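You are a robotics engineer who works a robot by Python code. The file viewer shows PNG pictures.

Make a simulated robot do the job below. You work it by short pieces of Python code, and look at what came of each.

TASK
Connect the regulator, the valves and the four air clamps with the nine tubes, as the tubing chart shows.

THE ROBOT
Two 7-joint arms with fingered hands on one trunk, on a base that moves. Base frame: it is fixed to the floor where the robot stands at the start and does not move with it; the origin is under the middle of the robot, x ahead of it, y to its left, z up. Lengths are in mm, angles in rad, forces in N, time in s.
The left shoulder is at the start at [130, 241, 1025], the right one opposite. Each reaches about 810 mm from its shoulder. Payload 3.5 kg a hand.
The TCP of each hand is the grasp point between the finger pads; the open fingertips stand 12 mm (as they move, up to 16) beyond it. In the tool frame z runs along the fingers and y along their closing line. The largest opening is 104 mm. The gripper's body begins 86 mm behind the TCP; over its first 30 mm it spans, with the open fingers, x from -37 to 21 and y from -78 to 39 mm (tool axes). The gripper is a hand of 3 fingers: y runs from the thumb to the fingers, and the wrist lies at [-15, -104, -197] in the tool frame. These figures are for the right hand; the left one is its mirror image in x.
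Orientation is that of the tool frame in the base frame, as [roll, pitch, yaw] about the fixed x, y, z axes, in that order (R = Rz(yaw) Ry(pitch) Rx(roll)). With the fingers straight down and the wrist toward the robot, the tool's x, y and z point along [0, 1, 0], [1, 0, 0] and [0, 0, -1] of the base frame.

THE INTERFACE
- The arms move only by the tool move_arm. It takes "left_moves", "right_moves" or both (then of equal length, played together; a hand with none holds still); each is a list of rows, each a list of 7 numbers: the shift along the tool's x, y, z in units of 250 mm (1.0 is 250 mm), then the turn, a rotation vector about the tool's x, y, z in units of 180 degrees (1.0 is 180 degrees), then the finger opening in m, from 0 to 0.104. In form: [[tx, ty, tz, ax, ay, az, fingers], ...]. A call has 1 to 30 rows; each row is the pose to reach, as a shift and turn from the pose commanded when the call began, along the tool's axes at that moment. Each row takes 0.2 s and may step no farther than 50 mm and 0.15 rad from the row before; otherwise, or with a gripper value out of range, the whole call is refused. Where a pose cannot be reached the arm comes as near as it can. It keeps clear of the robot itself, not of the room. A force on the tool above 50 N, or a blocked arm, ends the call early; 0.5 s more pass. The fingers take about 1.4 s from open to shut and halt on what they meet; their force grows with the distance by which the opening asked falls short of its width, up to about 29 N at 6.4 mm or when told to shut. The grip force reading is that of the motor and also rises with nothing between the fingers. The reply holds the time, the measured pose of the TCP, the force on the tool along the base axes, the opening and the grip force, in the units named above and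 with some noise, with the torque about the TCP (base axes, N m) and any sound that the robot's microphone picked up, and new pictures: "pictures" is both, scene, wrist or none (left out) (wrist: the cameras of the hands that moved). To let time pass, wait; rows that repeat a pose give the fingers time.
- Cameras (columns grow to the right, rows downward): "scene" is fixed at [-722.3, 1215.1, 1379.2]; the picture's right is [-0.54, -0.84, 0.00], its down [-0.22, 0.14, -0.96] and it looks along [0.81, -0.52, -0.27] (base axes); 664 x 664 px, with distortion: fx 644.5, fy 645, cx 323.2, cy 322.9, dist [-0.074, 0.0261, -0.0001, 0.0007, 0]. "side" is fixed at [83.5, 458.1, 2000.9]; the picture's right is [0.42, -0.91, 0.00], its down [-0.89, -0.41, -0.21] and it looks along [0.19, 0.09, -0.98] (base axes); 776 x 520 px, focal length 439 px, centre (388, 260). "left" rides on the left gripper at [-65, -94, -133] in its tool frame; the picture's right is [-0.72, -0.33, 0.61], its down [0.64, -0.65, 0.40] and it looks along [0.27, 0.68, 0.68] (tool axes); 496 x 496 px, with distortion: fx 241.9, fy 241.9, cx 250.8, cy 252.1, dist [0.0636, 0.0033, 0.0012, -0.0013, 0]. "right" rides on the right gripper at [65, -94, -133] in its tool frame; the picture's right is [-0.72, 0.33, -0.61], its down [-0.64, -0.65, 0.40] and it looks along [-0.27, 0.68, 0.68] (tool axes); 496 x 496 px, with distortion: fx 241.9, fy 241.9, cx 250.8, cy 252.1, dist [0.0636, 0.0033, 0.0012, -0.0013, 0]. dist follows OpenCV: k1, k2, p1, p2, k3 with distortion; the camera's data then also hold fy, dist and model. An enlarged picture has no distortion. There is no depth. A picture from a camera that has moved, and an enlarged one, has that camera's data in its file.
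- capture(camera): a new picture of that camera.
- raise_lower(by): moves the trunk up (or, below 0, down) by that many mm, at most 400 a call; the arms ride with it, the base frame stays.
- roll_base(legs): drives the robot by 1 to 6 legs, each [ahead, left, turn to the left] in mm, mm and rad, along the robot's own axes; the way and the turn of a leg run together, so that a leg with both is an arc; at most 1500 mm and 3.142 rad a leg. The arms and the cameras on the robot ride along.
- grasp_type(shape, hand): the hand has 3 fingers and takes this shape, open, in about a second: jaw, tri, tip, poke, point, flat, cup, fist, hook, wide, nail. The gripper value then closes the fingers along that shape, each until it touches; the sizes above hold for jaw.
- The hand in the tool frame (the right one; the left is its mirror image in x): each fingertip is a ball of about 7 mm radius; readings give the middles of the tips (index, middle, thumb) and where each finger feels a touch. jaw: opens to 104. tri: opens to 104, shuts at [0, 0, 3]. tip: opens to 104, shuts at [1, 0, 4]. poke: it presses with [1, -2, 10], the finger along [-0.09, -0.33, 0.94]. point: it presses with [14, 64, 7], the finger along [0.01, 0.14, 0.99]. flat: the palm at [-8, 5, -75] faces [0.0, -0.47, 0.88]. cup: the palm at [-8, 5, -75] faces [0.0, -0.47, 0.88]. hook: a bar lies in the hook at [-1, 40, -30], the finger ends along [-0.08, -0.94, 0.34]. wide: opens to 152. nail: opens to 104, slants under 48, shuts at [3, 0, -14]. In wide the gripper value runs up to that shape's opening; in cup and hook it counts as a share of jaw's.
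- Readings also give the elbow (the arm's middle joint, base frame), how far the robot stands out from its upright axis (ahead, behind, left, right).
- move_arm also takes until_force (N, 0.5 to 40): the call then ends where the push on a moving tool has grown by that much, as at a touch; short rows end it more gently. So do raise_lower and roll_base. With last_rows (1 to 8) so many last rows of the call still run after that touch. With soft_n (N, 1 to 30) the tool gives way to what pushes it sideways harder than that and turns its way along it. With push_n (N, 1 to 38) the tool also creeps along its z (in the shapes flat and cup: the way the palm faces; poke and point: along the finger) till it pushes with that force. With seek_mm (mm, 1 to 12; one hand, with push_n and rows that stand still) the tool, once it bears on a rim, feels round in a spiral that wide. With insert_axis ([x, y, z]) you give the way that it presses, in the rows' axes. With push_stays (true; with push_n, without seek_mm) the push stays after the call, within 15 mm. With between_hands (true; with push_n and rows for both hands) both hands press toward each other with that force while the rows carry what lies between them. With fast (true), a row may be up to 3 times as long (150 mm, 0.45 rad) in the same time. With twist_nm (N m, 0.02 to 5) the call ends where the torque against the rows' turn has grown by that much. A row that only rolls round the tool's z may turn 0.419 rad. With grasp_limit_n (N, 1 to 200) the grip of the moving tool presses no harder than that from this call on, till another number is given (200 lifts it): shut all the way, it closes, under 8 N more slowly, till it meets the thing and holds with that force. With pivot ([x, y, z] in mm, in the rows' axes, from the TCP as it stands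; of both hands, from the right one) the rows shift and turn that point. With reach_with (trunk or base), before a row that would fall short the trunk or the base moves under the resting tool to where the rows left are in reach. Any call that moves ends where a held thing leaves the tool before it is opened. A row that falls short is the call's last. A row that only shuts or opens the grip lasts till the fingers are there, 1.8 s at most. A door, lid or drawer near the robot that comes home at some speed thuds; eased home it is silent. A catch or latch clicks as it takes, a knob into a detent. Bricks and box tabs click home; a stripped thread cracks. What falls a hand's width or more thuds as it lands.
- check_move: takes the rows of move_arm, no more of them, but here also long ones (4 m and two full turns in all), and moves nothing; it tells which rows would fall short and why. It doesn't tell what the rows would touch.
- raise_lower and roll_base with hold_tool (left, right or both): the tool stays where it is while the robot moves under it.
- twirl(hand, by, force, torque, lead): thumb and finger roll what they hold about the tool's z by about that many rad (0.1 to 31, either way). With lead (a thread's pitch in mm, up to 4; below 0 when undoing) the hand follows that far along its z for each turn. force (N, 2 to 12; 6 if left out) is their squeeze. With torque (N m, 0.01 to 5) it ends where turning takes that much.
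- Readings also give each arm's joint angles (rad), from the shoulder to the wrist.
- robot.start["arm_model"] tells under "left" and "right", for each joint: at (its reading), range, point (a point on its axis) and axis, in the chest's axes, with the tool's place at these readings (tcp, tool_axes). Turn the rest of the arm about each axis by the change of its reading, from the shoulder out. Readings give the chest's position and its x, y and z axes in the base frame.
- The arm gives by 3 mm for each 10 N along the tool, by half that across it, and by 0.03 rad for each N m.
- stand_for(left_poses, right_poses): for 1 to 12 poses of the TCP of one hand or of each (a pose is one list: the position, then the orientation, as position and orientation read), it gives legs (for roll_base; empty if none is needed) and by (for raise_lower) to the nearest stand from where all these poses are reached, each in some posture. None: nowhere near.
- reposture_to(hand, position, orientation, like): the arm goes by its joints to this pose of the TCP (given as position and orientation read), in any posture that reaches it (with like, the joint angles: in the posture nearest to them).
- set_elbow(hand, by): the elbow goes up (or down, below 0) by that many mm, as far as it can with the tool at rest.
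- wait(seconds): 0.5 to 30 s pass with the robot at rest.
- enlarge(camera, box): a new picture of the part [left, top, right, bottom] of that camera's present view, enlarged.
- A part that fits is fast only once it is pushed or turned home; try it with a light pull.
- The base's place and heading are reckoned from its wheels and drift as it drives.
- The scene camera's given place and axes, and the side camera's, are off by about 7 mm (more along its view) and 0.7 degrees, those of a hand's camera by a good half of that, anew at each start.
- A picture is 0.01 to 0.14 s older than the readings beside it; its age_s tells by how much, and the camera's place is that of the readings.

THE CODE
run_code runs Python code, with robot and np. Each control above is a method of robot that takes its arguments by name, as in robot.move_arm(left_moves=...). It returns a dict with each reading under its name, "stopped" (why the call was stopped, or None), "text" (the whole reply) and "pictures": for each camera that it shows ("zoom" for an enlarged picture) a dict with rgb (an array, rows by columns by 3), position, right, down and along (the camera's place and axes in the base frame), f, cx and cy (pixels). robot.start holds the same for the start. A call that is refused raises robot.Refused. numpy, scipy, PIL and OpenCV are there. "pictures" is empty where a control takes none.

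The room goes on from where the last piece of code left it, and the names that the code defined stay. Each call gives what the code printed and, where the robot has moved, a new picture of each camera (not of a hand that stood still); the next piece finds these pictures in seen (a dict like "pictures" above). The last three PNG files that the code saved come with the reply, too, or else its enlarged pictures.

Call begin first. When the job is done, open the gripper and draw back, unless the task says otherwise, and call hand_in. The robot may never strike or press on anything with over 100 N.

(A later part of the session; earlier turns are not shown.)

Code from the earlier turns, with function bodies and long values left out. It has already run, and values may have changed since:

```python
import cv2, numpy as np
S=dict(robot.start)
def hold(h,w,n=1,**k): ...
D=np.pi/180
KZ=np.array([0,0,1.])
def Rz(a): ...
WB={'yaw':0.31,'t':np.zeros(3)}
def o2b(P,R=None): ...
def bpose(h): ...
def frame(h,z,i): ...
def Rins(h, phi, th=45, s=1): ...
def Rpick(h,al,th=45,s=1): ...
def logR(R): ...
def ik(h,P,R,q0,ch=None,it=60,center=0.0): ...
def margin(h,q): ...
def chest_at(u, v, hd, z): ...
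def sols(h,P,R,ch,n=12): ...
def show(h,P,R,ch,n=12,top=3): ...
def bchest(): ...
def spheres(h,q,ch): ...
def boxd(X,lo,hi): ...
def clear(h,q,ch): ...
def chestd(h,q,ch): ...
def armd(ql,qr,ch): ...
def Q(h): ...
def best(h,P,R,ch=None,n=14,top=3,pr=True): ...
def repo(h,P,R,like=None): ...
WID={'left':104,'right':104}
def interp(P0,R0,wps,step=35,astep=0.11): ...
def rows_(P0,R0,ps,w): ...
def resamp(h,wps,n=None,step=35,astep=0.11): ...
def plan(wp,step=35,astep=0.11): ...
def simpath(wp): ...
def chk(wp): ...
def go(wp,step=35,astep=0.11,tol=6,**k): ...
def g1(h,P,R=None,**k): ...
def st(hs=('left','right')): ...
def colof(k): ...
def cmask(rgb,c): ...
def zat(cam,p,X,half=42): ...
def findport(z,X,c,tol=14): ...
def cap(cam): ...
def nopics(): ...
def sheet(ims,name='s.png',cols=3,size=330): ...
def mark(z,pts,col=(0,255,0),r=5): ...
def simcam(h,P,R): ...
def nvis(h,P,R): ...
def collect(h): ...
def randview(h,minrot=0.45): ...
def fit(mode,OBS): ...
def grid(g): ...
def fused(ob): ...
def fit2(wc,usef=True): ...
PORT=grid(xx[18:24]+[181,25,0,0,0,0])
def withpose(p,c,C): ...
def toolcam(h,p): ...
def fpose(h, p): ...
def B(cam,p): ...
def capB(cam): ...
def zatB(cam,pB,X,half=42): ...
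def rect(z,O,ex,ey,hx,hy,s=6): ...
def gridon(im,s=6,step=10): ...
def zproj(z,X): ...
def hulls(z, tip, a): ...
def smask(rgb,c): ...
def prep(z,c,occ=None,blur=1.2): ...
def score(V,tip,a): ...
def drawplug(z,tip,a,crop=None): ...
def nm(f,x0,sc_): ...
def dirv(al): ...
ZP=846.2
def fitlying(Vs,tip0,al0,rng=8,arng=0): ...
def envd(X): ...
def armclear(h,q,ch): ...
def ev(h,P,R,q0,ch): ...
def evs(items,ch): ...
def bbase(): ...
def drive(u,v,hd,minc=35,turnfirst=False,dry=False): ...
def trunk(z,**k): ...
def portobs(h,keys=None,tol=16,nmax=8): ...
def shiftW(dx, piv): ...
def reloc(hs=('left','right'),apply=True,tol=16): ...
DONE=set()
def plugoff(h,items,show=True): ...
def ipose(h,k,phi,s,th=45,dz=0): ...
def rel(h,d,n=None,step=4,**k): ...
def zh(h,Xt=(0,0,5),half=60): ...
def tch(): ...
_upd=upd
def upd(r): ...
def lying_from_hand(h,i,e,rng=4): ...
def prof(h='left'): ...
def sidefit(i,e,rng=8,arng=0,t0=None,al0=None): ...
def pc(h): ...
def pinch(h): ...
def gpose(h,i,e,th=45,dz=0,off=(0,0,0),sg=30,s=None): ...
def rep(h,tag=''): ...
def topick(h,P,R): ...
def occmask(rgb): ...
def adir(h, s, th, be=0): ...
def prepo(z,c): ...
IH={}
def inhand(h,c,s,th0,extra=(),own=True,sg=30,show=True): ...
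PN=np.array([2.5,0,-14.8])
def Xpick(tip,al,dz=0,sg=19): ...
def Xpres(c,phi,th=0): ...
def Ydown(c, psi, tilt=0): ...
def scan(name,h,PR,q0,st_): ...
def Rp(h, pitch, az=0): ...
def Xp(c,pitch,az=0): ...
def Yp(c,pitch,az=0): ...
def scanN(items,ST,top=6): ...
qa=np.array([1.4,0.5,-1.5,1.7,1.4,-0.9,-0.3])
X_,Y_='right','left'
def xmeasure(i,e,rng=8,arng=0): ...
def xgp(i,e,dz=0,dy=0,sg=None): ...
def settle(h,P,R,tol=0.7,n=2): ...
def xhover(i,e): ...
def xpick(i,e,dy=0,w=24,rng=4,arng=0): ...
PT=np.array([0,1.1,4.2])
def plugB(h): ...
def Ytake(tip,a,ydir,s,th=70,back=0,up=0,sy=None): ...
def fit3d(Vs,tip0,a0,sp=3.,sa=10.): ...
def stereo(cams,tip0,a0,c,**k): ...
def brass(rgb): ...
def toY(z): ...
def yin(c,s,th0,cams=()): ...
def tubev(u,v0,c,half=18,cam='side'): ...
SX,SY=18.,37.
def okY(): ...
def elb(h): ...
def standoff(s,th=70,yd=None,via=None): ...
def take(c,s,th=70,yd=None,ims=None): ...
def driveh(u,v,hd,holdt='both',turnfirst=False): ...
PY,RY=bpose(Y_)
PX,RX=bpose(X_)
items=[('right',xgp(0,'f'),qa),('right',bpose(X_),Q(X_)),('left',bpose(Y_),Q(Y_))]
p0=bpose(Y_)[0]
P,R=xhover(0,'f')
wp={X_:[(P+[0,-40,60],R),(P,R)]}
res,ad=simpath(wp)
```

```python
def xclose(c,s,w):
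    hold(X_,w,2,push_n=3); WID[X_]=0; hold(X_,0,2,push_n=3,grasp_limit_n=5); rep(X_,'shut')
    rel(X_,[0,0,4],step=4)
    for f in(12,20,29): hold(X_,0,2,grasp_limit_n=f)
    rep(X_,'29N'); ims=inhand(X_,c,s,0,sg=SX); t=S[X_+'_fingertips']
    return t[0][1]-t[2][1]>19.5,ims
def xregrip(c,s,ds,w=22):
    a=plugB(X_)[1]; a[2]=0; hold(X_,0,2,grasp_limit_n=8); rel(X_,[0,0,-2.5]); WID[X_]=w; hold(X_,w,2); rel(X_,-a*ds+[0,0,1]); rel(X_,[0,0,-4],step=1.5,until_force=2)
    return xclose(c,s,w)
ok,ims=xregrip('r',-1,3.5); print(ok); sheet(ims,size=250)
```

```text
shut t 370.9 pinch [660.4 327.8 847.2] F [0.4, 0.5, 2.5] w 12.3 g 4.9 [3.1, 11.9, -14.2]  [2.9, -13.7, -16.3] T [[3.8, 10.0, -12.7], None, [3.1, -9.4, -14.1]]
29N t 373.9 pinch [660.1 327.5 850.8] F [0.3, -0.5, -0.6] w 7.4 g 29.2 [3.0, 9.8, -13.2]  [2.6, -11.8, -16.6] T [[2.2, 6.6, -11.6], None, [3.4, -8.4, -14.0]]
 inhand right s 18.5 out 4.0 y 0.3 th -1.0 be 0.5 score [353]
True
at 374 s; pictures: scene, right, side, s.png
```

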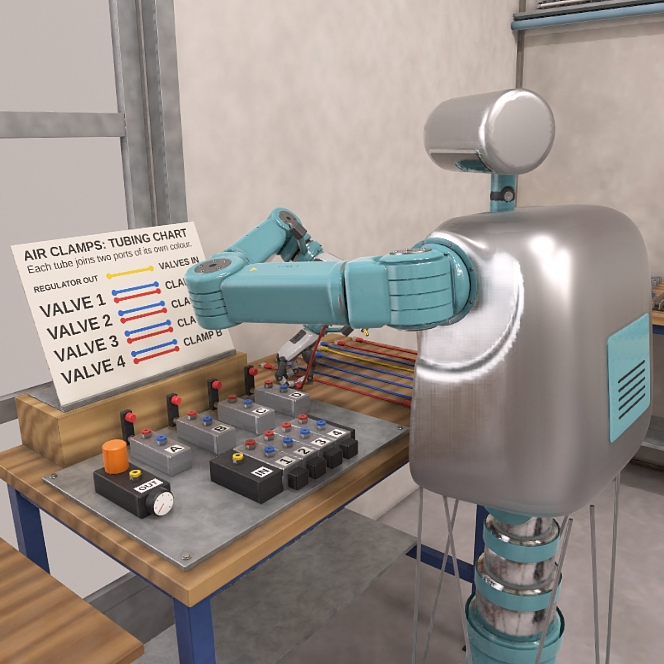

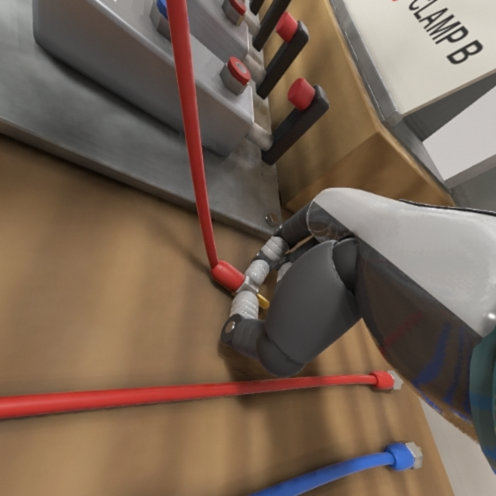

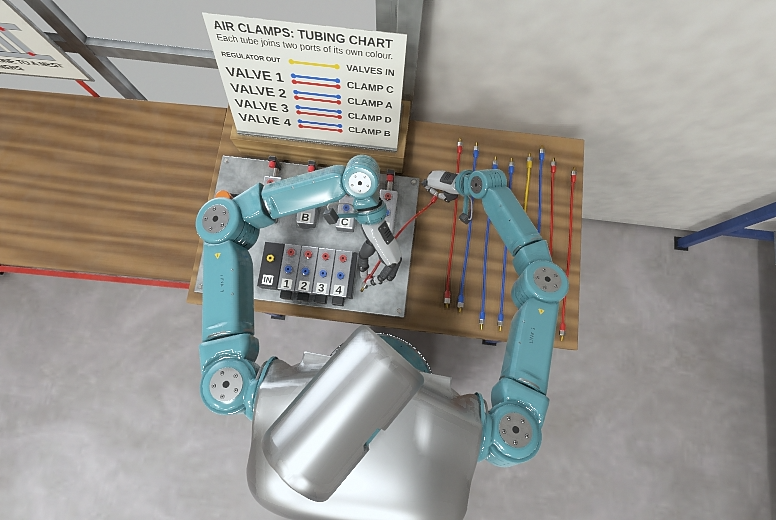

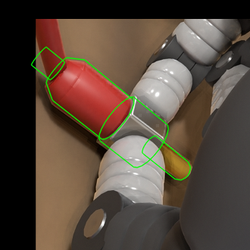

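```python
def Yport(k,s,az,dz=0,th=70):
    return Yp(PORT[k]+[0,0,SY-14+dz],s*(90-th),az)
def Xhold(kv,beta=-35,dist=270,z=1030,pitch=-60,az=None):
    c=PORT[kv]+dist*dirv(beta); c[2]=z; return Xp(c,pitch,beta if az is None else az)
def items_for(kv,kc,azv,azc,beta=-35,azx=-50,azy=-25,z=1030):
    PX,RX=Xhold(kv,beta,az=azx,z=z); a=-RX[:,0]; tip=PX+RX@PN+SX*a
    return [('left',Yport(kv,1,azv),qa),('left',Yport(kv,1,azv,130),qa),('right',(PX,RX),qa),('left',Ytake(tip,a,dirv(azy-90),-1),qa),('left',Yport(kc,-1,azc),qa),('left',Yport(kc,-1,azc,100),qa)]
o=scanN(items_for('2r','Ar',-10,20),[(u,v,hd,z) for u in(0,55) for v in(480,560,640) for hd in(-15,0,15) for z in(1130,1204)])
```

```text
6 (55, 480, 0, 1130) [m0.06 c134 d137] [m0.17 c214 d119] [m0.70 c100 d110] [m0.27 c78 d74] [m0.41 c76 d166] [m0.26 c115 d161]
 -93 (55, 480, 0, 1204) [m0.20 c134 d158] [m0.17 c264 d146] [m0.56 c100 d90] [m0.03 c86 d50] [m0.43 c76 d147] [m0.32 c115 d153]
 -157 (55, 560, 0, 1130) [m0.07 c134 d89] [m0.18 c217 d73] [m0.71 c100 d129] [m0.31 c92 d55] [m0.54 c76 d159] [m0.39 c115 d155]
 -283 (55, 560, 0, 1204) [m0.20 c134 d116] [m0.17 c264 d100] [m0.67 c100 d110] [m0.31 c103 d58] [m0.57 c76 d144] [m0.46 c115 d149]
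 -456 (55, 640, 0, 1130) [m0.16 c134 d73] [m0.26 c216 d55] [m0.57 c100 d142] [m0.19 c107 d38] [m0.63 c76 d145] [m0.49 c115 d141]
 -518 (0, 480, 0, 1130) [m0.28 c134 d177] [m0.38 c234 d164] [m0.33 c106 d76] [m0.28 c124 d74] [m0.27 c87 d132] [m0.15 c134 d135]
    [ 1.51  1.28 -1.31  2.45  1.66 -0.92 -0.75] [ 1.8   1.19 -1.08  2.34  2.02 -1.21 -0.65] [ 1.46  0.3  -0.96  1.01  2.02 -1.18  0.15] [ 1.83  0.05 -1.08  0.51  2.02 -1.74 -1.52] [ 1.56  0.79 -1.2   0.98  2.05 -1.6  -0.91] [ 1.78  0.76 -1.22  0.92  2.09 -1.75 -0.8 ]
at 374 s; pictures: none, as the robot has not moved
```

```python
it=items_for('2r','Ar',-10,20,azx=-50,azy=-15,z=1000)
o=scanN(it[:3],[(u,v,hd,z) for u in(-30,10,50) for v in(440,520,600) for hd in(0,10,20) for z in(1204,)],4)
o=scanN(it[2:],[(u,v,hd,z) for u in(55,75) for v in(500,560,620,680) for hd in(-20,-10,0) for z in(1204,)],4)
```

```text
70 (10, 520, 20, 1204) [m0.74 c134 d126] [m0.72 c264 d127] [m0.70 c92 d160]
 70 (10, 440, 20, 1204) [m0.77 c134 d147] [m0.74 c264 d148] [m0.79 c92 d143]
 63 (10, 600, 20, 1204) [m0.65 c134 d100] [m0.64 c264 d100] [m0.63 c92 d173]
 56 (50, 440, 20, 1204) [m0.59 c134 d158] [m0.56 c264 d159] [m0.78 c92 d156]
    [ 1.36  0.46 -1.4   1.77  1.58 -0.98 -1.02] [ 1.59  0.44 -1.27  1.8   1.77 -1.15 -0.9 ] [ 1.1   0.76 -0.8   0.99  2.16 -1.19 -0.14]
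 41 (75, 500, 0, 1204) [m0.67 c92 d102] [m0.52 c70 d88] [m0.53 c76 d159] [m0.41 c115 d164]
 34 (75, 560, 0, 1204) [m0.74 c92 d116] [m0.34 c70 d62] [m0.62 c76 d153] [m0.50 c115 d158]
 22 (55, 500, 0, 1204) [m0.57 c92 d91] [m0.22 c70 d63] [m0.47 c76 d147] [m0.36 c115 d153]
 -100 (75, 560, -10, 1204) [m0.40 c99 d72] [m0.67 c70 d116] [m0.71 c76 d188] [m0.56 c115 d192]
    [ 1.24  0.27 -0.95  0.86  2.03 -1.18 -0.11] [ 1.51  0.13 -1.08  0.72  1.98 -1.49 -1.45] [ 1.36  0.73 -1.2   0.94  2.01 -1.48 -0.99] [ 1.55  0.77 -1.21  1.01  2.06 -1.6  -0.84]
at 374 s; pictures: none, as the robot has not moved
```

```python
def okX():
    t=S.get(X_+'_touch'); f=S[X_+'_fingertips']; return bool(t) and t[0] is not None and t[2] is not None and f[0][1]-f[2][1]>19
def run(wp,minc=15,mina=15,step=20,astep=0.09):
    res,ad=simpath(wp); c=chk(wp)['text'].split('\n')[0]
    if not c.startswith('every') or min(r[1] for r in res.values())<minc or ad<mina: print('NOT RUN',c); return False
    return go(wp,step=step,astep=astep)
g1(X_,bpose(X_)[0]+[-8,4,40],step=10)
wp={X_:[Xp([630,345,980],-25,-35),Xp([630,400,1030],-55,-45)],Y_:[Yp([400,510,1060],-15,-20),Yp([430,590,1050],15,-15)]}
if run(wp): rep(Y_); rep(X_); ims=inhand(X_,'r',-1,0,sg=SX)+yin('r',1,67); sheet(ims,size=260)
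```

```text
sim right marg 0.55 clear 63 chest 91 err 0.0 [ 1.42  0.16 -1.08  0.58  2.13 -1.34 -0.27]
  sim left marg 0.24 clear 172 chest 129 err 0.0 [ 1.42  1.17 -1.08  2.27  1.89 -1.18 -0.8 ]
  arms 198 rows 10
 t 378.5 pinch [ 429.7  590.1 1048.2] F [0.0, -0.5, -0.5] w 4.9 g 9.6 [-8.1, 6.5, 2.5] [9.2, 9.0, 4.2] [0.4, -10.8, 2.7] T [[-4.3, 4.4, 3.7], [6.0, 6.3, 3.9], [0.9, -7.1, 2.9]]
 t 378.5 pinch [ 630.1  397.7 1030.8] F [0.6, -0.4, 0.8] w 7.1 g 28.6 [2.8, 10.3, -13.3]  [3.0, -12.2, -14.8] T [[3.1, 6.4, -11.7], None, [2.3, -8.8, -14.0]]
 inhand right s 18.1 out 3.8 y -0.2 th -1.5 be 0.4 score [389]
 inhand left s 36.6 out 1.4 y 0.1 th 73.4 be 0.8 score [151]
at 379 s; pictures: scene, right, left, side, s.png
```

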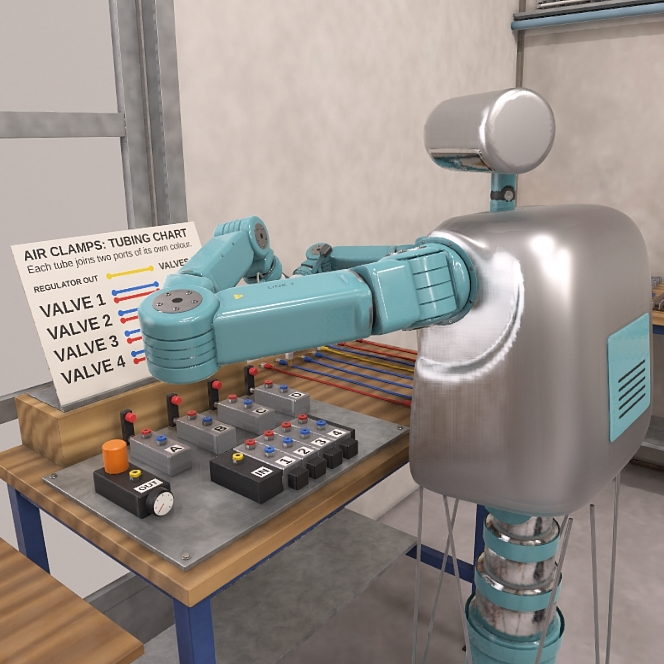

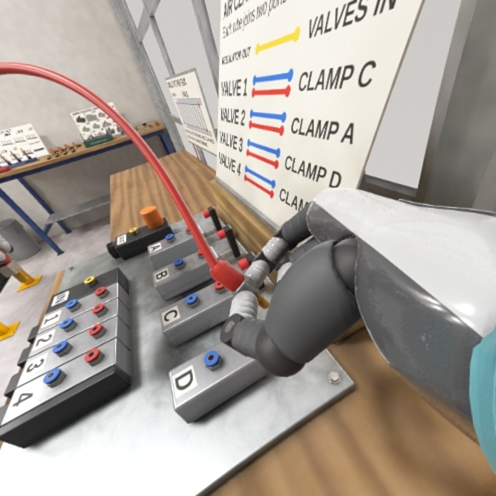

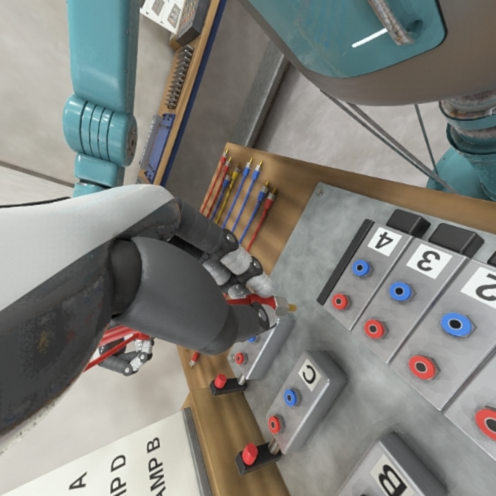

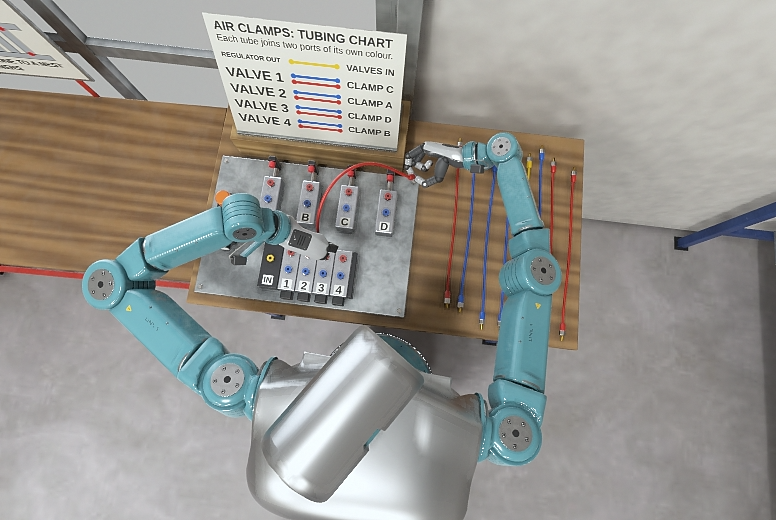

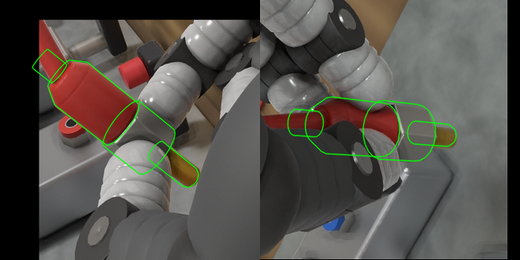

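```python
driveh(10,520,20); reloc()
wp={Y_:[Yport('2r',1,-15,45)],X_:[Xhold('2r',z=1000,az=-50)]}
def Yaim(k,az,dz,R=None):
    tip,a,_=IH[Y_]
    if R is None:
        y=dirv(az-90); yt=np.array([0,1.,0]); yt=yt-a*(yt@a); yt/=np.linalg.norm(yt)
        R=np.column_stack([-KZ,y,np.cross(-KZ,y)])@np.column_stack([a,yt,np.cross(a,yt)]).T
    return PORT[k]+[0,0,dz]-R@tip,R
if run(wp):
    reloc(); ims=yin('r',1,70,[X_,'scene']); print(plugB(Y_)); rep(Y_); sheet(ims)
```

```text
base [ 38.3 456.9  -3. ] None
reloc {'left': 8, 'right': 8} [0.97 0.23 0.09] yaw mrad 0.8 res med 0.69 max 0.90
  sim left marg 0.26 clear 91 chest 168 err 0.0 [ 1.18  1.3  -1.14  2.24  1.78 -0.96 -1.09]
  sim right marg 0.06 clear 52 chest 51 err 34.8 [ 1.45 -0.15 -1.11  0.09  2.26 -1.31 -0.44]
  arms 225 rows 3
NOT RUN right hand would fall short: row 1, 2 (row 1: the arm is stretched; short by 43.0 mm and 0.052 rad; the last pose is in reach with the trunk moved by -200.0 mm; with reach_with the robot looks for a place from which the rows are in reach)
at 380 s; pictures: scene, side, 961_zoom.png, 962_zoom.png, 963_zoom.png
```

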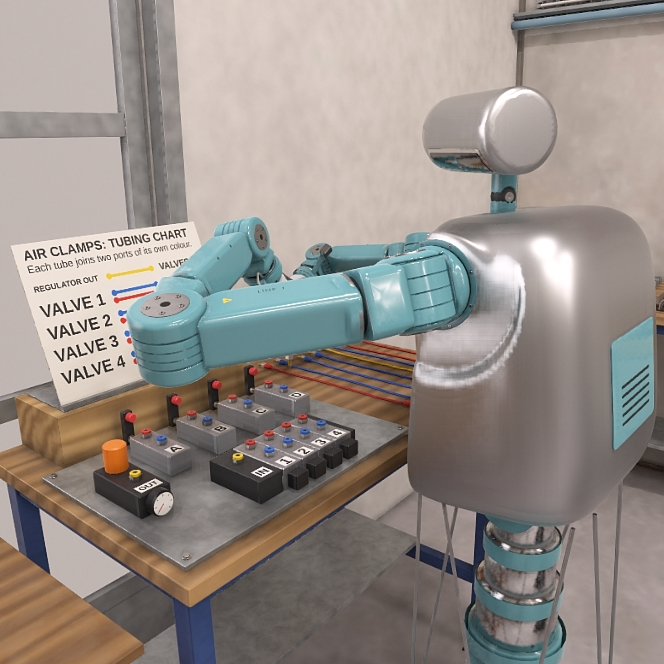

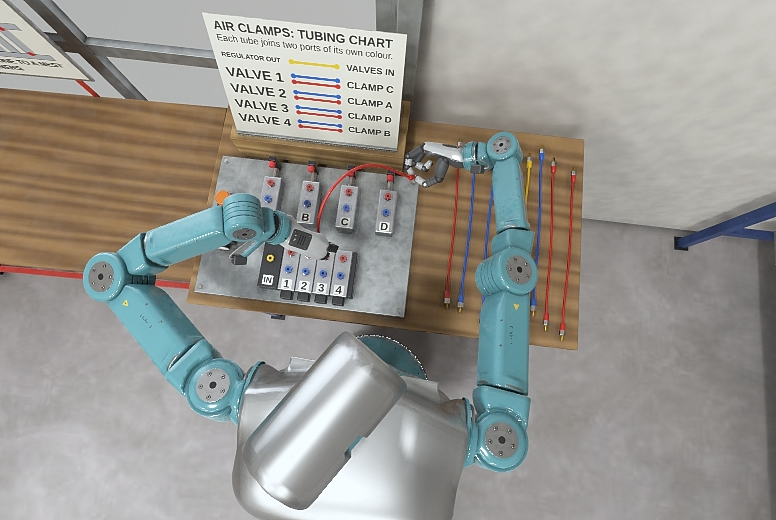

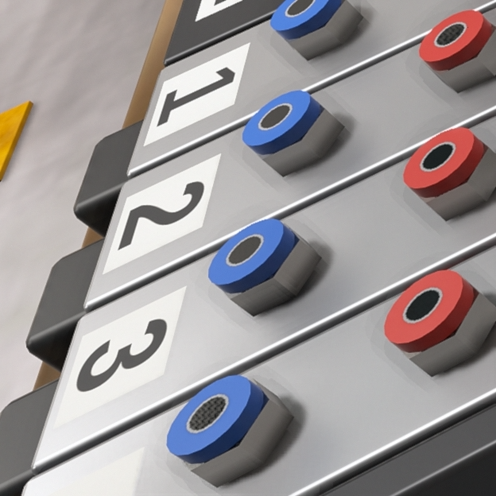

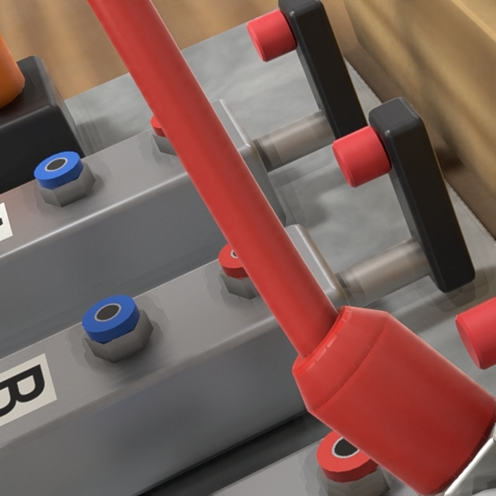

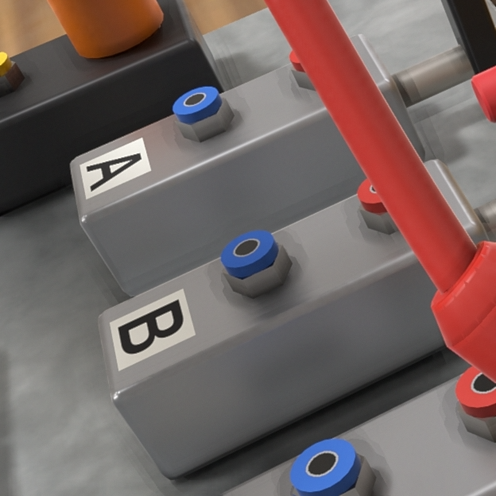

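```python
def zoom(cam,box):
    nopics(); return robot.enlarge(camera=cam,box=[int(b) for b in box])['pictures']['zoom']
driveh(10,520,20,turnfirst=True); reloc()
if run(wp):
    reloc(); ims=yin('r',1,70,[X_,'scene']); print(plugB(Y_)); rep(Y_); sheet(ims)
```

```text
base [  9.1 522.2  20.8] None
reloc {'left': 8, 'right': 8} [-0.38  2.43  0.18] yaw mrad 7.9 res med 0.19 max 0.76
  sim left marg 0.67 clear 91 chest 105 err 0.0 [ 1.37  0.38 -1.28  1.68  1.67 -1.14 -1.14]
  sim right marg 0.47 clear 33 chest 165 err 0.0 [ 1.18  0.8  -0.99  0.93  2.33 -1.15 -0.22]
  arms 249 rows 3
reloc {'left': 8, 'right': 8} [-0.64 -0.04 -0.01] yaw mrad -0.5 res med 0.12 max 0.90
 inhand left s 36.3 out 0.8 y 0.2 th 137.0 be 11.7 score [-206, 52]
(array([466.54, 631.61, 956.61]), array([ 0.82, -0.42, -0.39]))
 t 387.8 pinch [436.5 647.3 969.9] F [-1.2, 0.3, -0.7] w 4.9 g 9.7 [-8.1, 6.5, 2.5] [9.2, 9.0, 4.2] [0.4, -10.8, 2.7] T [[-2.8, 3.9, 3.9], [6.0, 6.0, 3.0], [0.7, -5.9, 2.9]]
at 388 s; pictures: scene, right, left, side, blank.png, s.png
```

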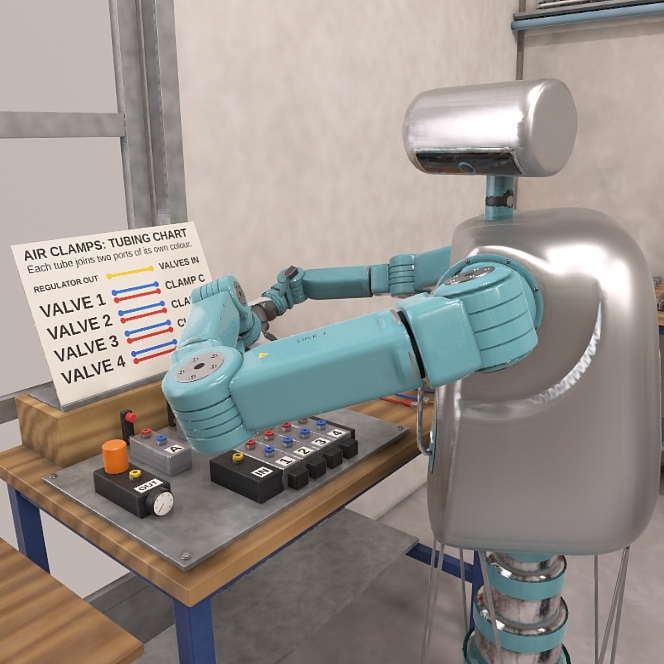

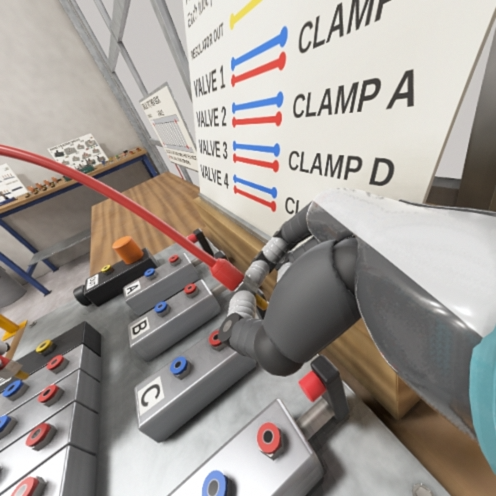

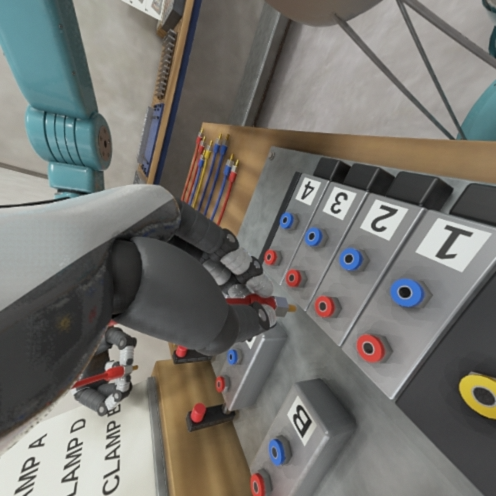

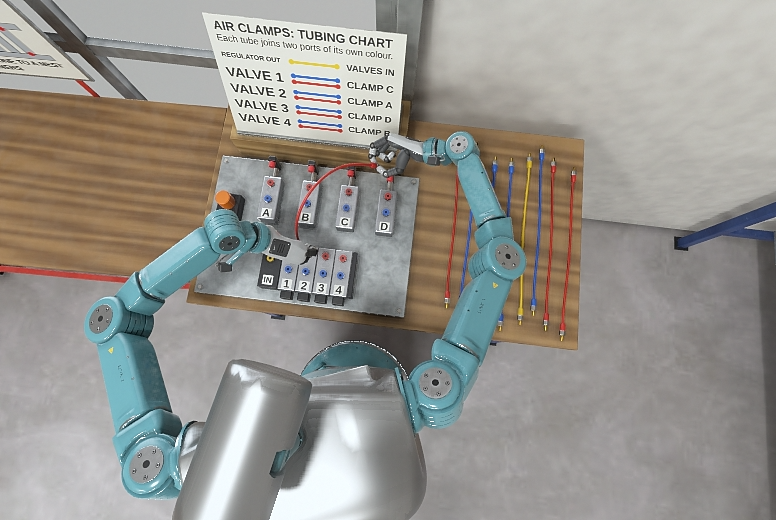

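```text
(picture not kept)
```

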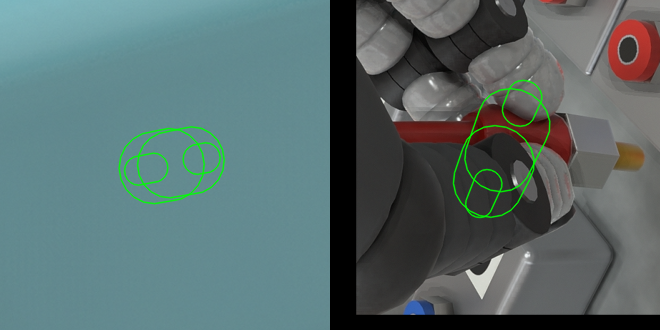

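```python
def occmask(rgb):
    hsv=cv2.cvtColor(cv2.GaussianBlur(np.ascontiguousarray(rgb),(0,0),1.0),cv2.COLOR_RGB2HSV); return (hsv[...,1]<70)|(hsv[...,2]<40)|((hsv[...,0]>75)&(hsv[...,0]<100))
def elbow_to(h,z):
    d=z-elb(h)[2]
    if d>15: upd(robot.set_elbow(hand=h,by=float(d)))
    print(' elbow',h,elb(h).round())
def portfit(k,c,s,cams=('left','right','scene','side')):
    tip0,a0=plugB(Y_); Vs=[]; used=[]; P,R=bpose(Y_)
    for cam in cams:
        z=zatB(cam,capB(cam),(tip0-18*a0)*0.7+0.3*PORT[k],{'left':58,'right':50,'scene':44,'side':44}[cam])
        if z is None: continue
        b=findport(z,PORT[k],colof(k),6)
        if b: d=b[1]-zproj(z,PORT[k]); z=dict(z,cx=z['cx']+d[0],cy=z['cy']+d[1])
        V=prepo(z,c); g=max(score(V,tip0+[i,j,0],a0) for i in(-3,0,3) for j in(-3,0,3))
        if cam==Y_ or g>70: Vs.append(V); used.append((cam,bool(b)))
    p0=P+R@PT; e1=R[:,1]-a0*(R[:,1]@a0); e1/=np.linalg.norm(e1); e2=np.cross(a0,e1); s0=(tip0-p0)@a0
    def mk(x):
        a=a0+(e1*x[3]+e2*x[4])*D; a/=np.linalg.norm(a); return p0+e1*x[1]+e2*x[2]+a*x[0],a
    f=lambda x:-sum(score(V,*mk(x)) for V in Vs)+3*((x[1]/1.5)**2+(x[2]/1.5)**2+(x[3]/6)**2+(x[4]/8)**2+((x[0]-s0)/4)**2)
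    x0=min(([s0,0,0,i,j] for i in(-6,0,6) for j in(-6,0,6)),key=f)
    x,_=nm(f,x0,[2,1,1,4,4]); x,_=nm(f,x,[1,.5,.5,2,2]); tip,a=mk(x); IH[Y_]=(R.T@(tip-P),R.T@a,x)
    print(' portfit',k,'tip-port',(tip-PORT[k]).round(1),'tilt',(a[:2]/D).round(1),'s %.1f'%x[0],x[1:3].round(1),used,[round(score(V,tip,a)) for V in Vs])
    return [mark(drawplug(V['z'],tip,a,45),[]) for V in Vs]
elbow_to(Y_,1170)
ims=yin('r',1,70)
P,R=Yaim('2r',-15,16)
run({Y_:[(P,R)],X_:[Xhold('2r',dist=255,z=1010,az=-30)]},step=10); ims+=portfit('2r','r',1); sheet(ims,cols=4,size=260)
```

```text
elbow left [ 214.  964. 1173.]
 inhand left s 36.6 out 1.3 y 0.1 th 77.2 be -0.7 score [155]
  sim left marg 0.75 clear 77 chest 114 err 0.0 [ 1.53  0.34 -1.51  1.55  1.91 -1.07 -1.2 ]
  sim right marg 0.10 clear 32 chest 123 err 13.4 [ 1.45  0.41 -0.98  0.13  2.18 -1.74 -0.59]
  arms 230 rows 4
NOT RUN right hand would fall short: row 2 (row 2: the arm is stretched; short by 2.0 mm and 0.07 rad; the last pose is in reach with the trunk moved by -150.0 mm; with reach_with the robot looks for a place from which the rows are in reach)
 portfit 2r tip-port [ 4.4  0.5 30.4] tilt [ 5.8 -0.3] s 38.2 [ 0.2 -1.6] [('left', True), ('right', True), ('scene', True)] [153, 175, 254]
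at 389 s; pictures: scene, side, blank.png, s.png
```

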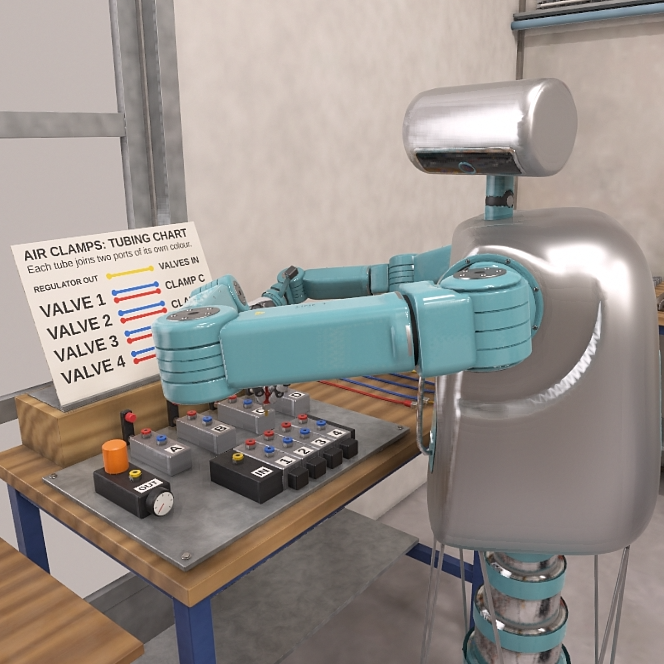

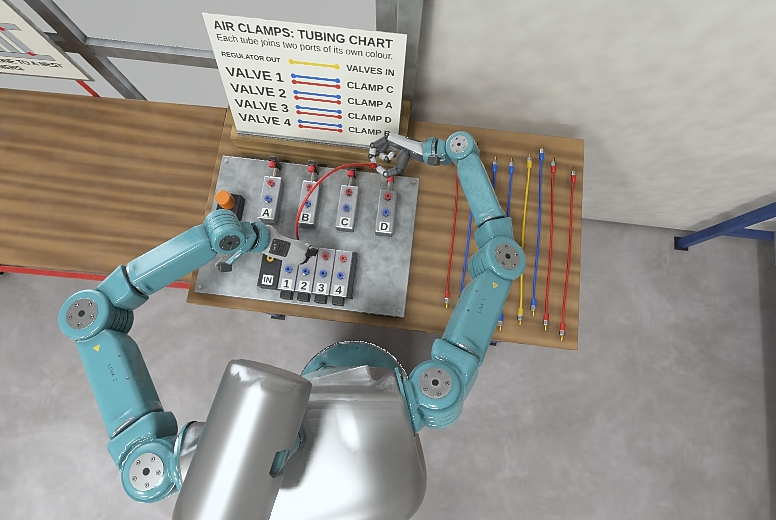

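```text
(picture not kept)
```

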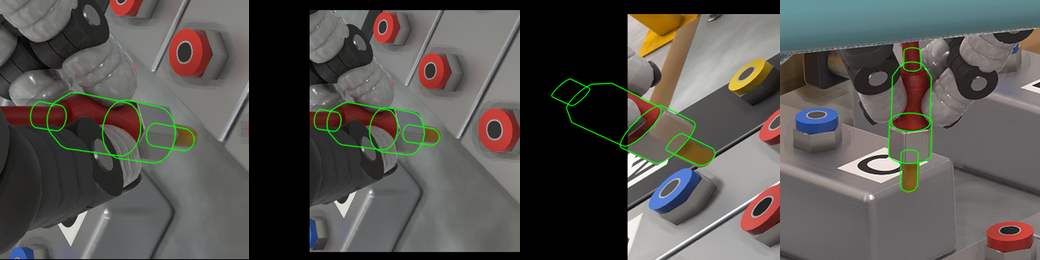

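```python
def tipd(k): return plugB(Y_)[0]-PORT[k]
def Fb(h): return Rz(-WB['yaw'])@np.array(S.get(h+'_mean force') if 0 else S[h+'_contact_force'],float)
P,R=Yaim('2r',-15,14); g1(Y_,P,R,step=8); settle(Y_,P,R); ims=portfit('2r','r',1)
P,R=Yaim('2r',-15,4,R); g1(Y_,P,R,step=5); settle(Y_,P,R,tol=0.4,n=3); print(tipd('2r'))
for i in range(14):
    d=tipd('2r'); r=rel(Y_,[-d[0]*0.7,-d[1]*0.7,-1.5] if d[2]>0.5 else [0,0,-1.5],n=2); F=Fb(Y_); print(tipd('2r').round(1),F.round(1),r['stopped'],[l for l in r['text'].split('\n') if 'sound' in l or 'click' in l])
    if F[2]>4 or not okY(): break
rep(Y_); ims.append(zatB('scene',capB('scene'),PORT['2r']+[0,0,15],30)['rgb']); sheet(ims,cols=4,size=260)
```

```text
portfit 2r tip-port [ 0.6 -1.2 14.9] tilt [ 1.7 -1.1] s 37.5 [ 0.1 -2.1] [('left', True), ('right', True), ('scene', True)] [127, 165, 265]
[ 0.22 -0.91  5.39]
[-1.4 -0.6  4.1] [-0.9  0.1 -0.7] None []
[ 1.9 -0.6  1.1] [-0.2 -0.8 -0.3] None []
[-1.3  0.6  1.7] [-0.5 -0.5 -1. ] None []
[-0.8 -0.2  0.4] [-0.5 -0.  -0.6] None []
[ 0.6 -1.1 -2.4] [-0.4  0.  -0.9] None []
[ 1.3  0.3 -2. ] [ 0.1 -0.8  0.4] None []
[ 0.3 -0.1 -3.7] [0.4 0.6 2.6] None []
[ 0.4 -0.6 -5.2] [0.7 0.3 3.6] None []
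[-1.6 -2.2 -8.8] [0.2 1.8 3.5] None []
[ 0.2 -1.4 -7.6] [-0.2  1.5  5. ] None []
 t 401.7 pinch [434.4 646.3 931.9] F [-0.6, 1.4, 5.0] w 5.0 g 14.6 [-8.4, 5.8, 2.7] [9.2, 9.0, 4.2] [1.8, -10.6, 1.6] T [[-4.2, 4.4, 3.6], [6.4, 6.5, 3.2], [0.9, -6.0, 2.3]]
at 402 s; pictures: scene, left, side, blank.png, s.png
```

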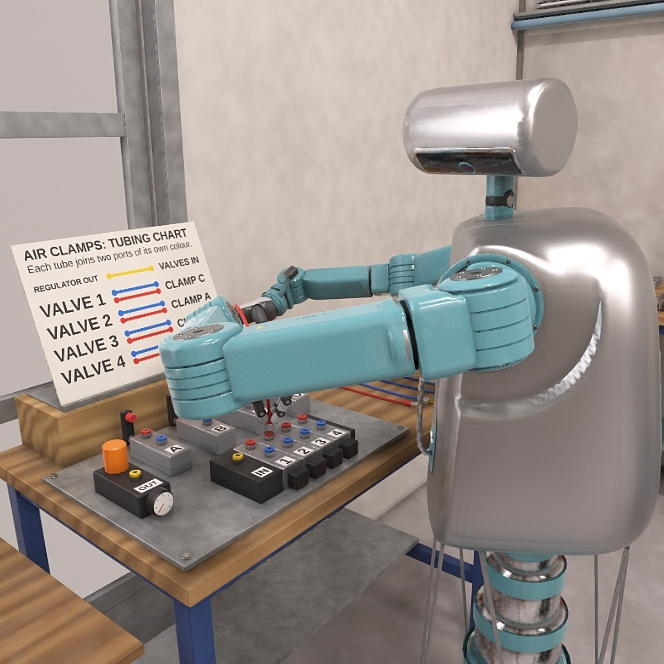

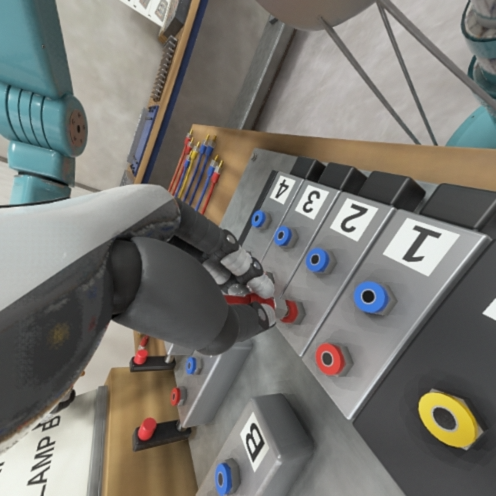

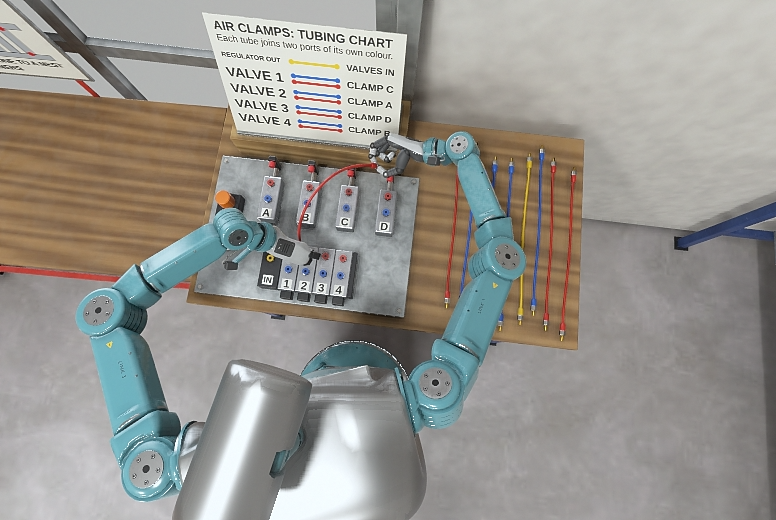

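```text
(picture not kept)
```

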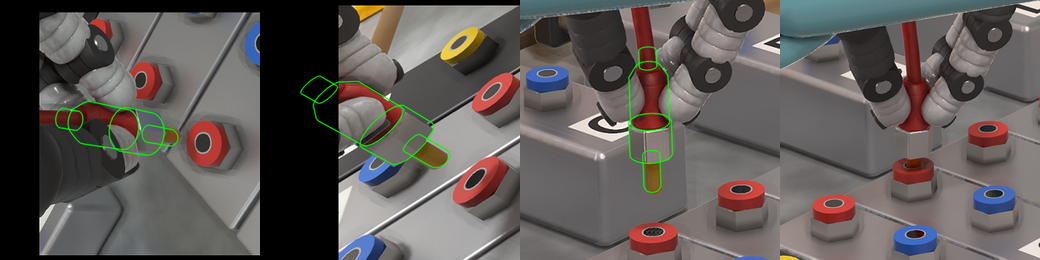

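```python
for i in range(10):
    r=rel(Y_,[0,0,-1.5],n=1); F=Fb(Y_); print(tipd('2r').round(1),F.round(1),S['left_grip_force'],r['stopped'],[k for k in r if k not in S0keys] if (S0keys:=set(robot.start)|{'left_touch','right_touch'}) else '')
    if F[2]>16 or not okY(): break
rep(Y_); print(r['text'][-700:]); sheet([zatB('scene',capB('scene'),PORT['2r']+[0,0,15],24)['rgb'],zh(Y_,[0,0,25],42)['rgb']],size=400)
```

```text
[ 0.2 -1.5 -7.8] [0.2 1.5 7. ] 14.0 None ["left joints allow a turn about the tool's z of"]
[  0.5  -0.5 -10. ] [ 0.2 -0.9  7.4] 14.6 None ["left joints allow a turn about the tool's z of"]
[-0.4 -0.8 -9.6] [-1.5  0.4  9.2] 13.6 None ["left joints allow a turn about the tool's z of"]
[ -0.6  -2.6 -10.6] [-0.6  1.  10. ] 14.1 None ["left joints allow a turn about the tool's z of"]
[  0.3  -1.7 -11.2] [ 0.4  1.7 12.2] 14.0 None ["left joints allow a turn about the tool's z of"]
[ -0.4  -1.6 -14. ] [-0.3  1.4  9. ] 13.7 None ["left joints allow a turn about the tool's z of", 'heard']
[ -0.3  -1.8 -14.4] [ 0.3  1.6 12.3] 13.8 None ["left joints allow a turn about the tool's z of"]
[  1.5  -2.4 -14.9] [ 0.7  1.6 14.8] 14.0 None ["left joints allow a turn about the tool's z of"]
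[  1.5  -2.4 -15. ] [ 0.9  1.  16.4] 13.5 None ["left joints allow a turn about the tool's z of"]
 t 405.7 pinch [435.4 645.4 924.5] F [0.6, 1.2, 16.4] w 5.1 g 13.5 [-7.9, 4.8, 3.1] [9.2, 9.0, 4.2] [1.8, -10.6, 1.6] T [[-3.9, 4.4, 3.8], [6.6, 6.2, 3.3], [1.2, -6.2, 2.8]]
ntact_force: [-0.1, -0.4, -0.6]
right_ft_torque: [-0.02, 0.02, -0.01]
right_width: 7.6
right_grip_force: 29.1
right_shape: nail
right_fingertips: [[3.8, 10.5, -13.6], [-8.4, -1.4, -58.4], [1.9, -12.7, -15.2]]
right_touch: [[0.6, 5.2, -10.7], -, [1.6, -8.2, -13.8]]
right_joint angles: [1.211, 0.798, -1.07, 0.911, 2.384, -1.134, -0.246]
right_elbow: [336.5, 326.7, 1111.8]
left joints allow a turn about the tool's z of: [2.269, -0.524]
trunk travel left (down, up): [-301.0, 453.0]
robot x, y, heading: [-150.4, 499.0, 0.674]
stands out: [660.0, 240.0, 381.0, 519.0]
chest position: [-115.2, 528.3, 1208.5]
chest axes: [[0.777, 0.6171, -0.1248], [-0.6219, 0.7831, -0.0001], [0.0977, 0.0777, 0.9922]]
at 406 s; pictures: scene, left, side, blank.png, s.png
```

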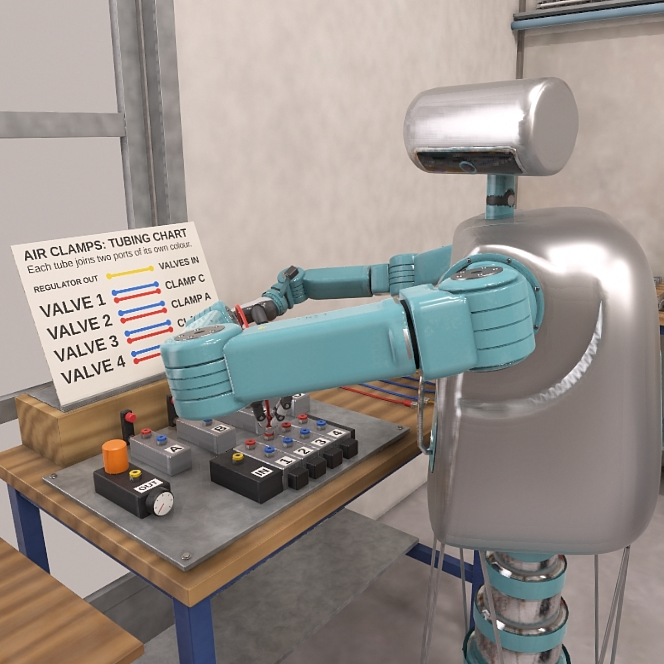

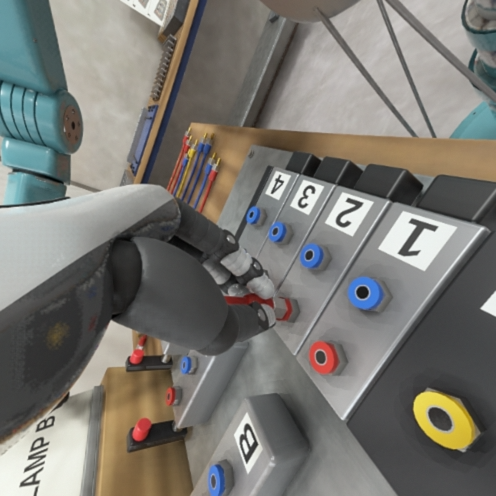

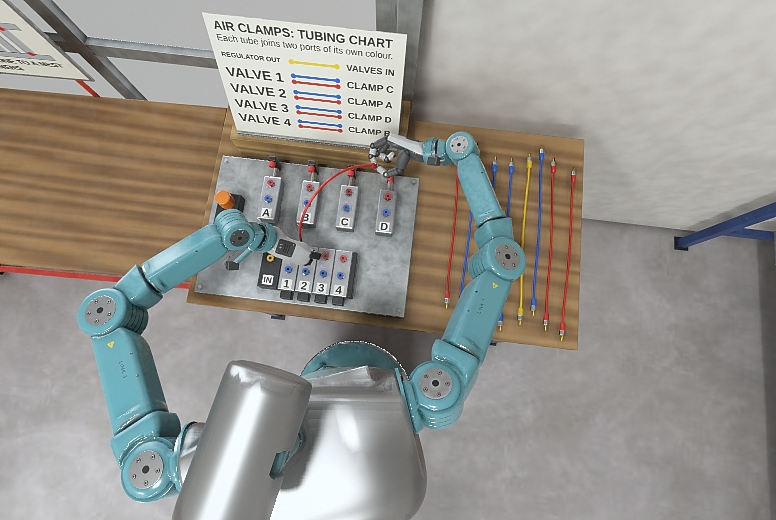

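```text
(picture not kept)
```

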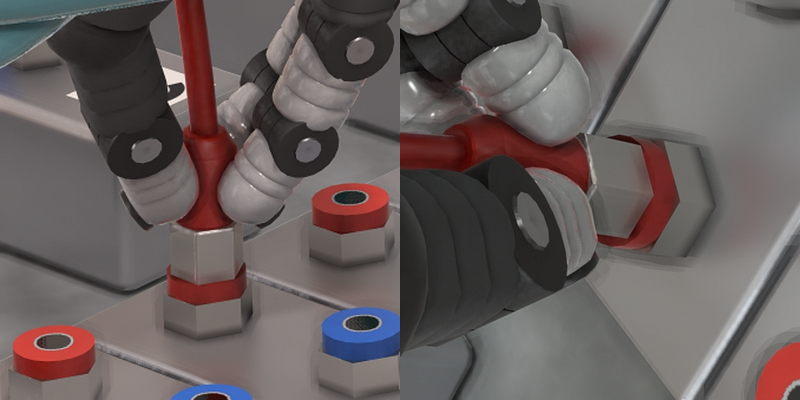

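```python
print(S.get('heard'))
HEARD=[]
def upd(r):
    if 'left_position' in r:
        for h in('left','right'): S.pop(h+'_touch',None)
    if r.get('heard'): HEARD.append((r['time'],r['heard'])); print('  HEARD',r['heard'])
    return _upd(r)
def pulltest(k):
    for i in range(14):
        F=Fb(Y_)[2]
        if F<-2.5: break
        rel(Y_,[0,0,2.5 if F>6 else 1.0],n=1)
    upd(robot.wait(seconds=0.5)); F=Fb(Y_)[2]; d=tipd(k)[2]; print(' pull %.1f N, tip depth %.1f'%(F,d)); rel(Y_,[0,0,-1.2],n=1); return F<-1.5 and d<-10.5
def release(s,w=28,up=30,out=50):
    WID[Y_]=w; hold(Y_,w,2); P,R=bpose(Y_); e=-s*R[:,0]; e[2]=0; e/=np.linalg.norm(e)
    return go({Y_:[(P+[0,0,14]+e*6,R),(P+[0,0,up]+e*30,R),(P+[0,0,up+35]+e*out,R)]},step=10)
print(pulltest('2r')); DONE.add('2r'); release(1); st()
sheet([zatB('scene',capB('scene'),PORT['2r']+[0,0,25],40)['rgb']],size=330)
```

```text
snap
 pull -3.4 N, tip depth -14.1
True
left [384.7 661.  994.9] F [-0.8, -0.7, 0.2] w 26.6 g 0.0 q [ 1.62  0.52 -1.54  1.85  1.93 -1.   -1.08] m0.67 c111
right [652.6 502.4 988.6] F [-0.3, -0.3, -1.1] w 7.5 g 28.7 q [ 1.21  0.8  -1.07  0.92  2.38 -1.13 -0.24] m0.48 c33
at 414 s; pictures: scene, left, side, blank.png, s.png
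```

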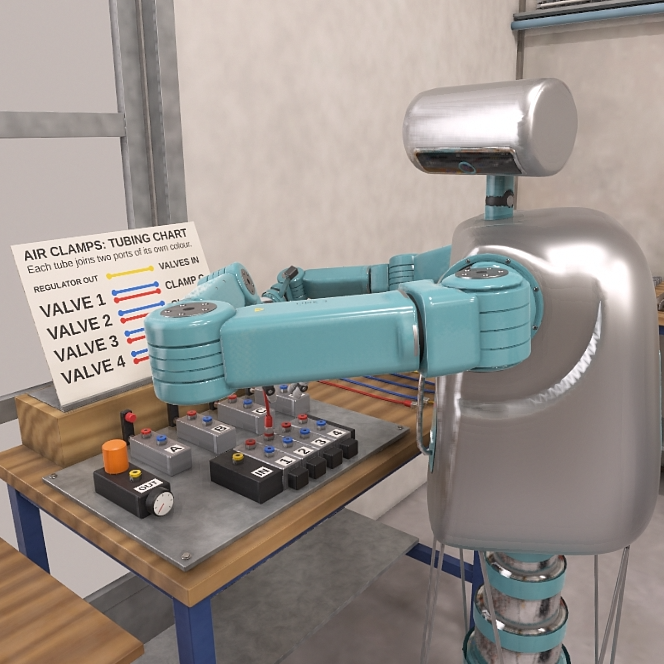

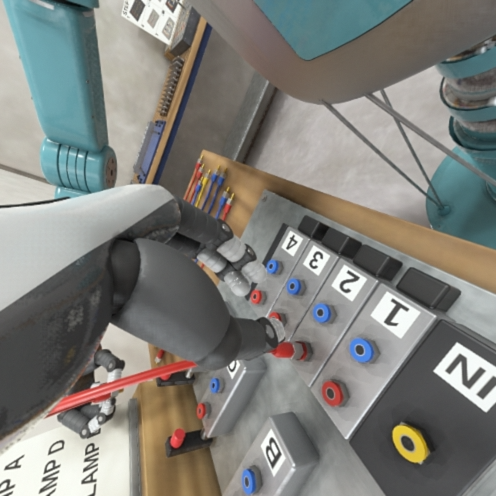

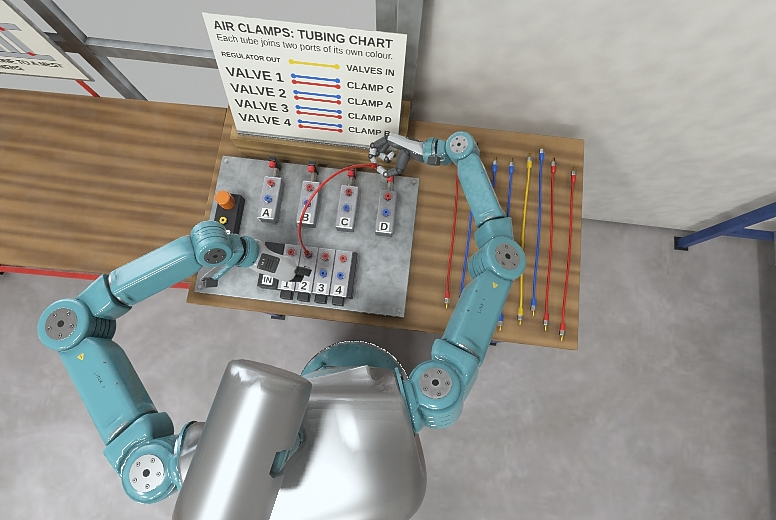

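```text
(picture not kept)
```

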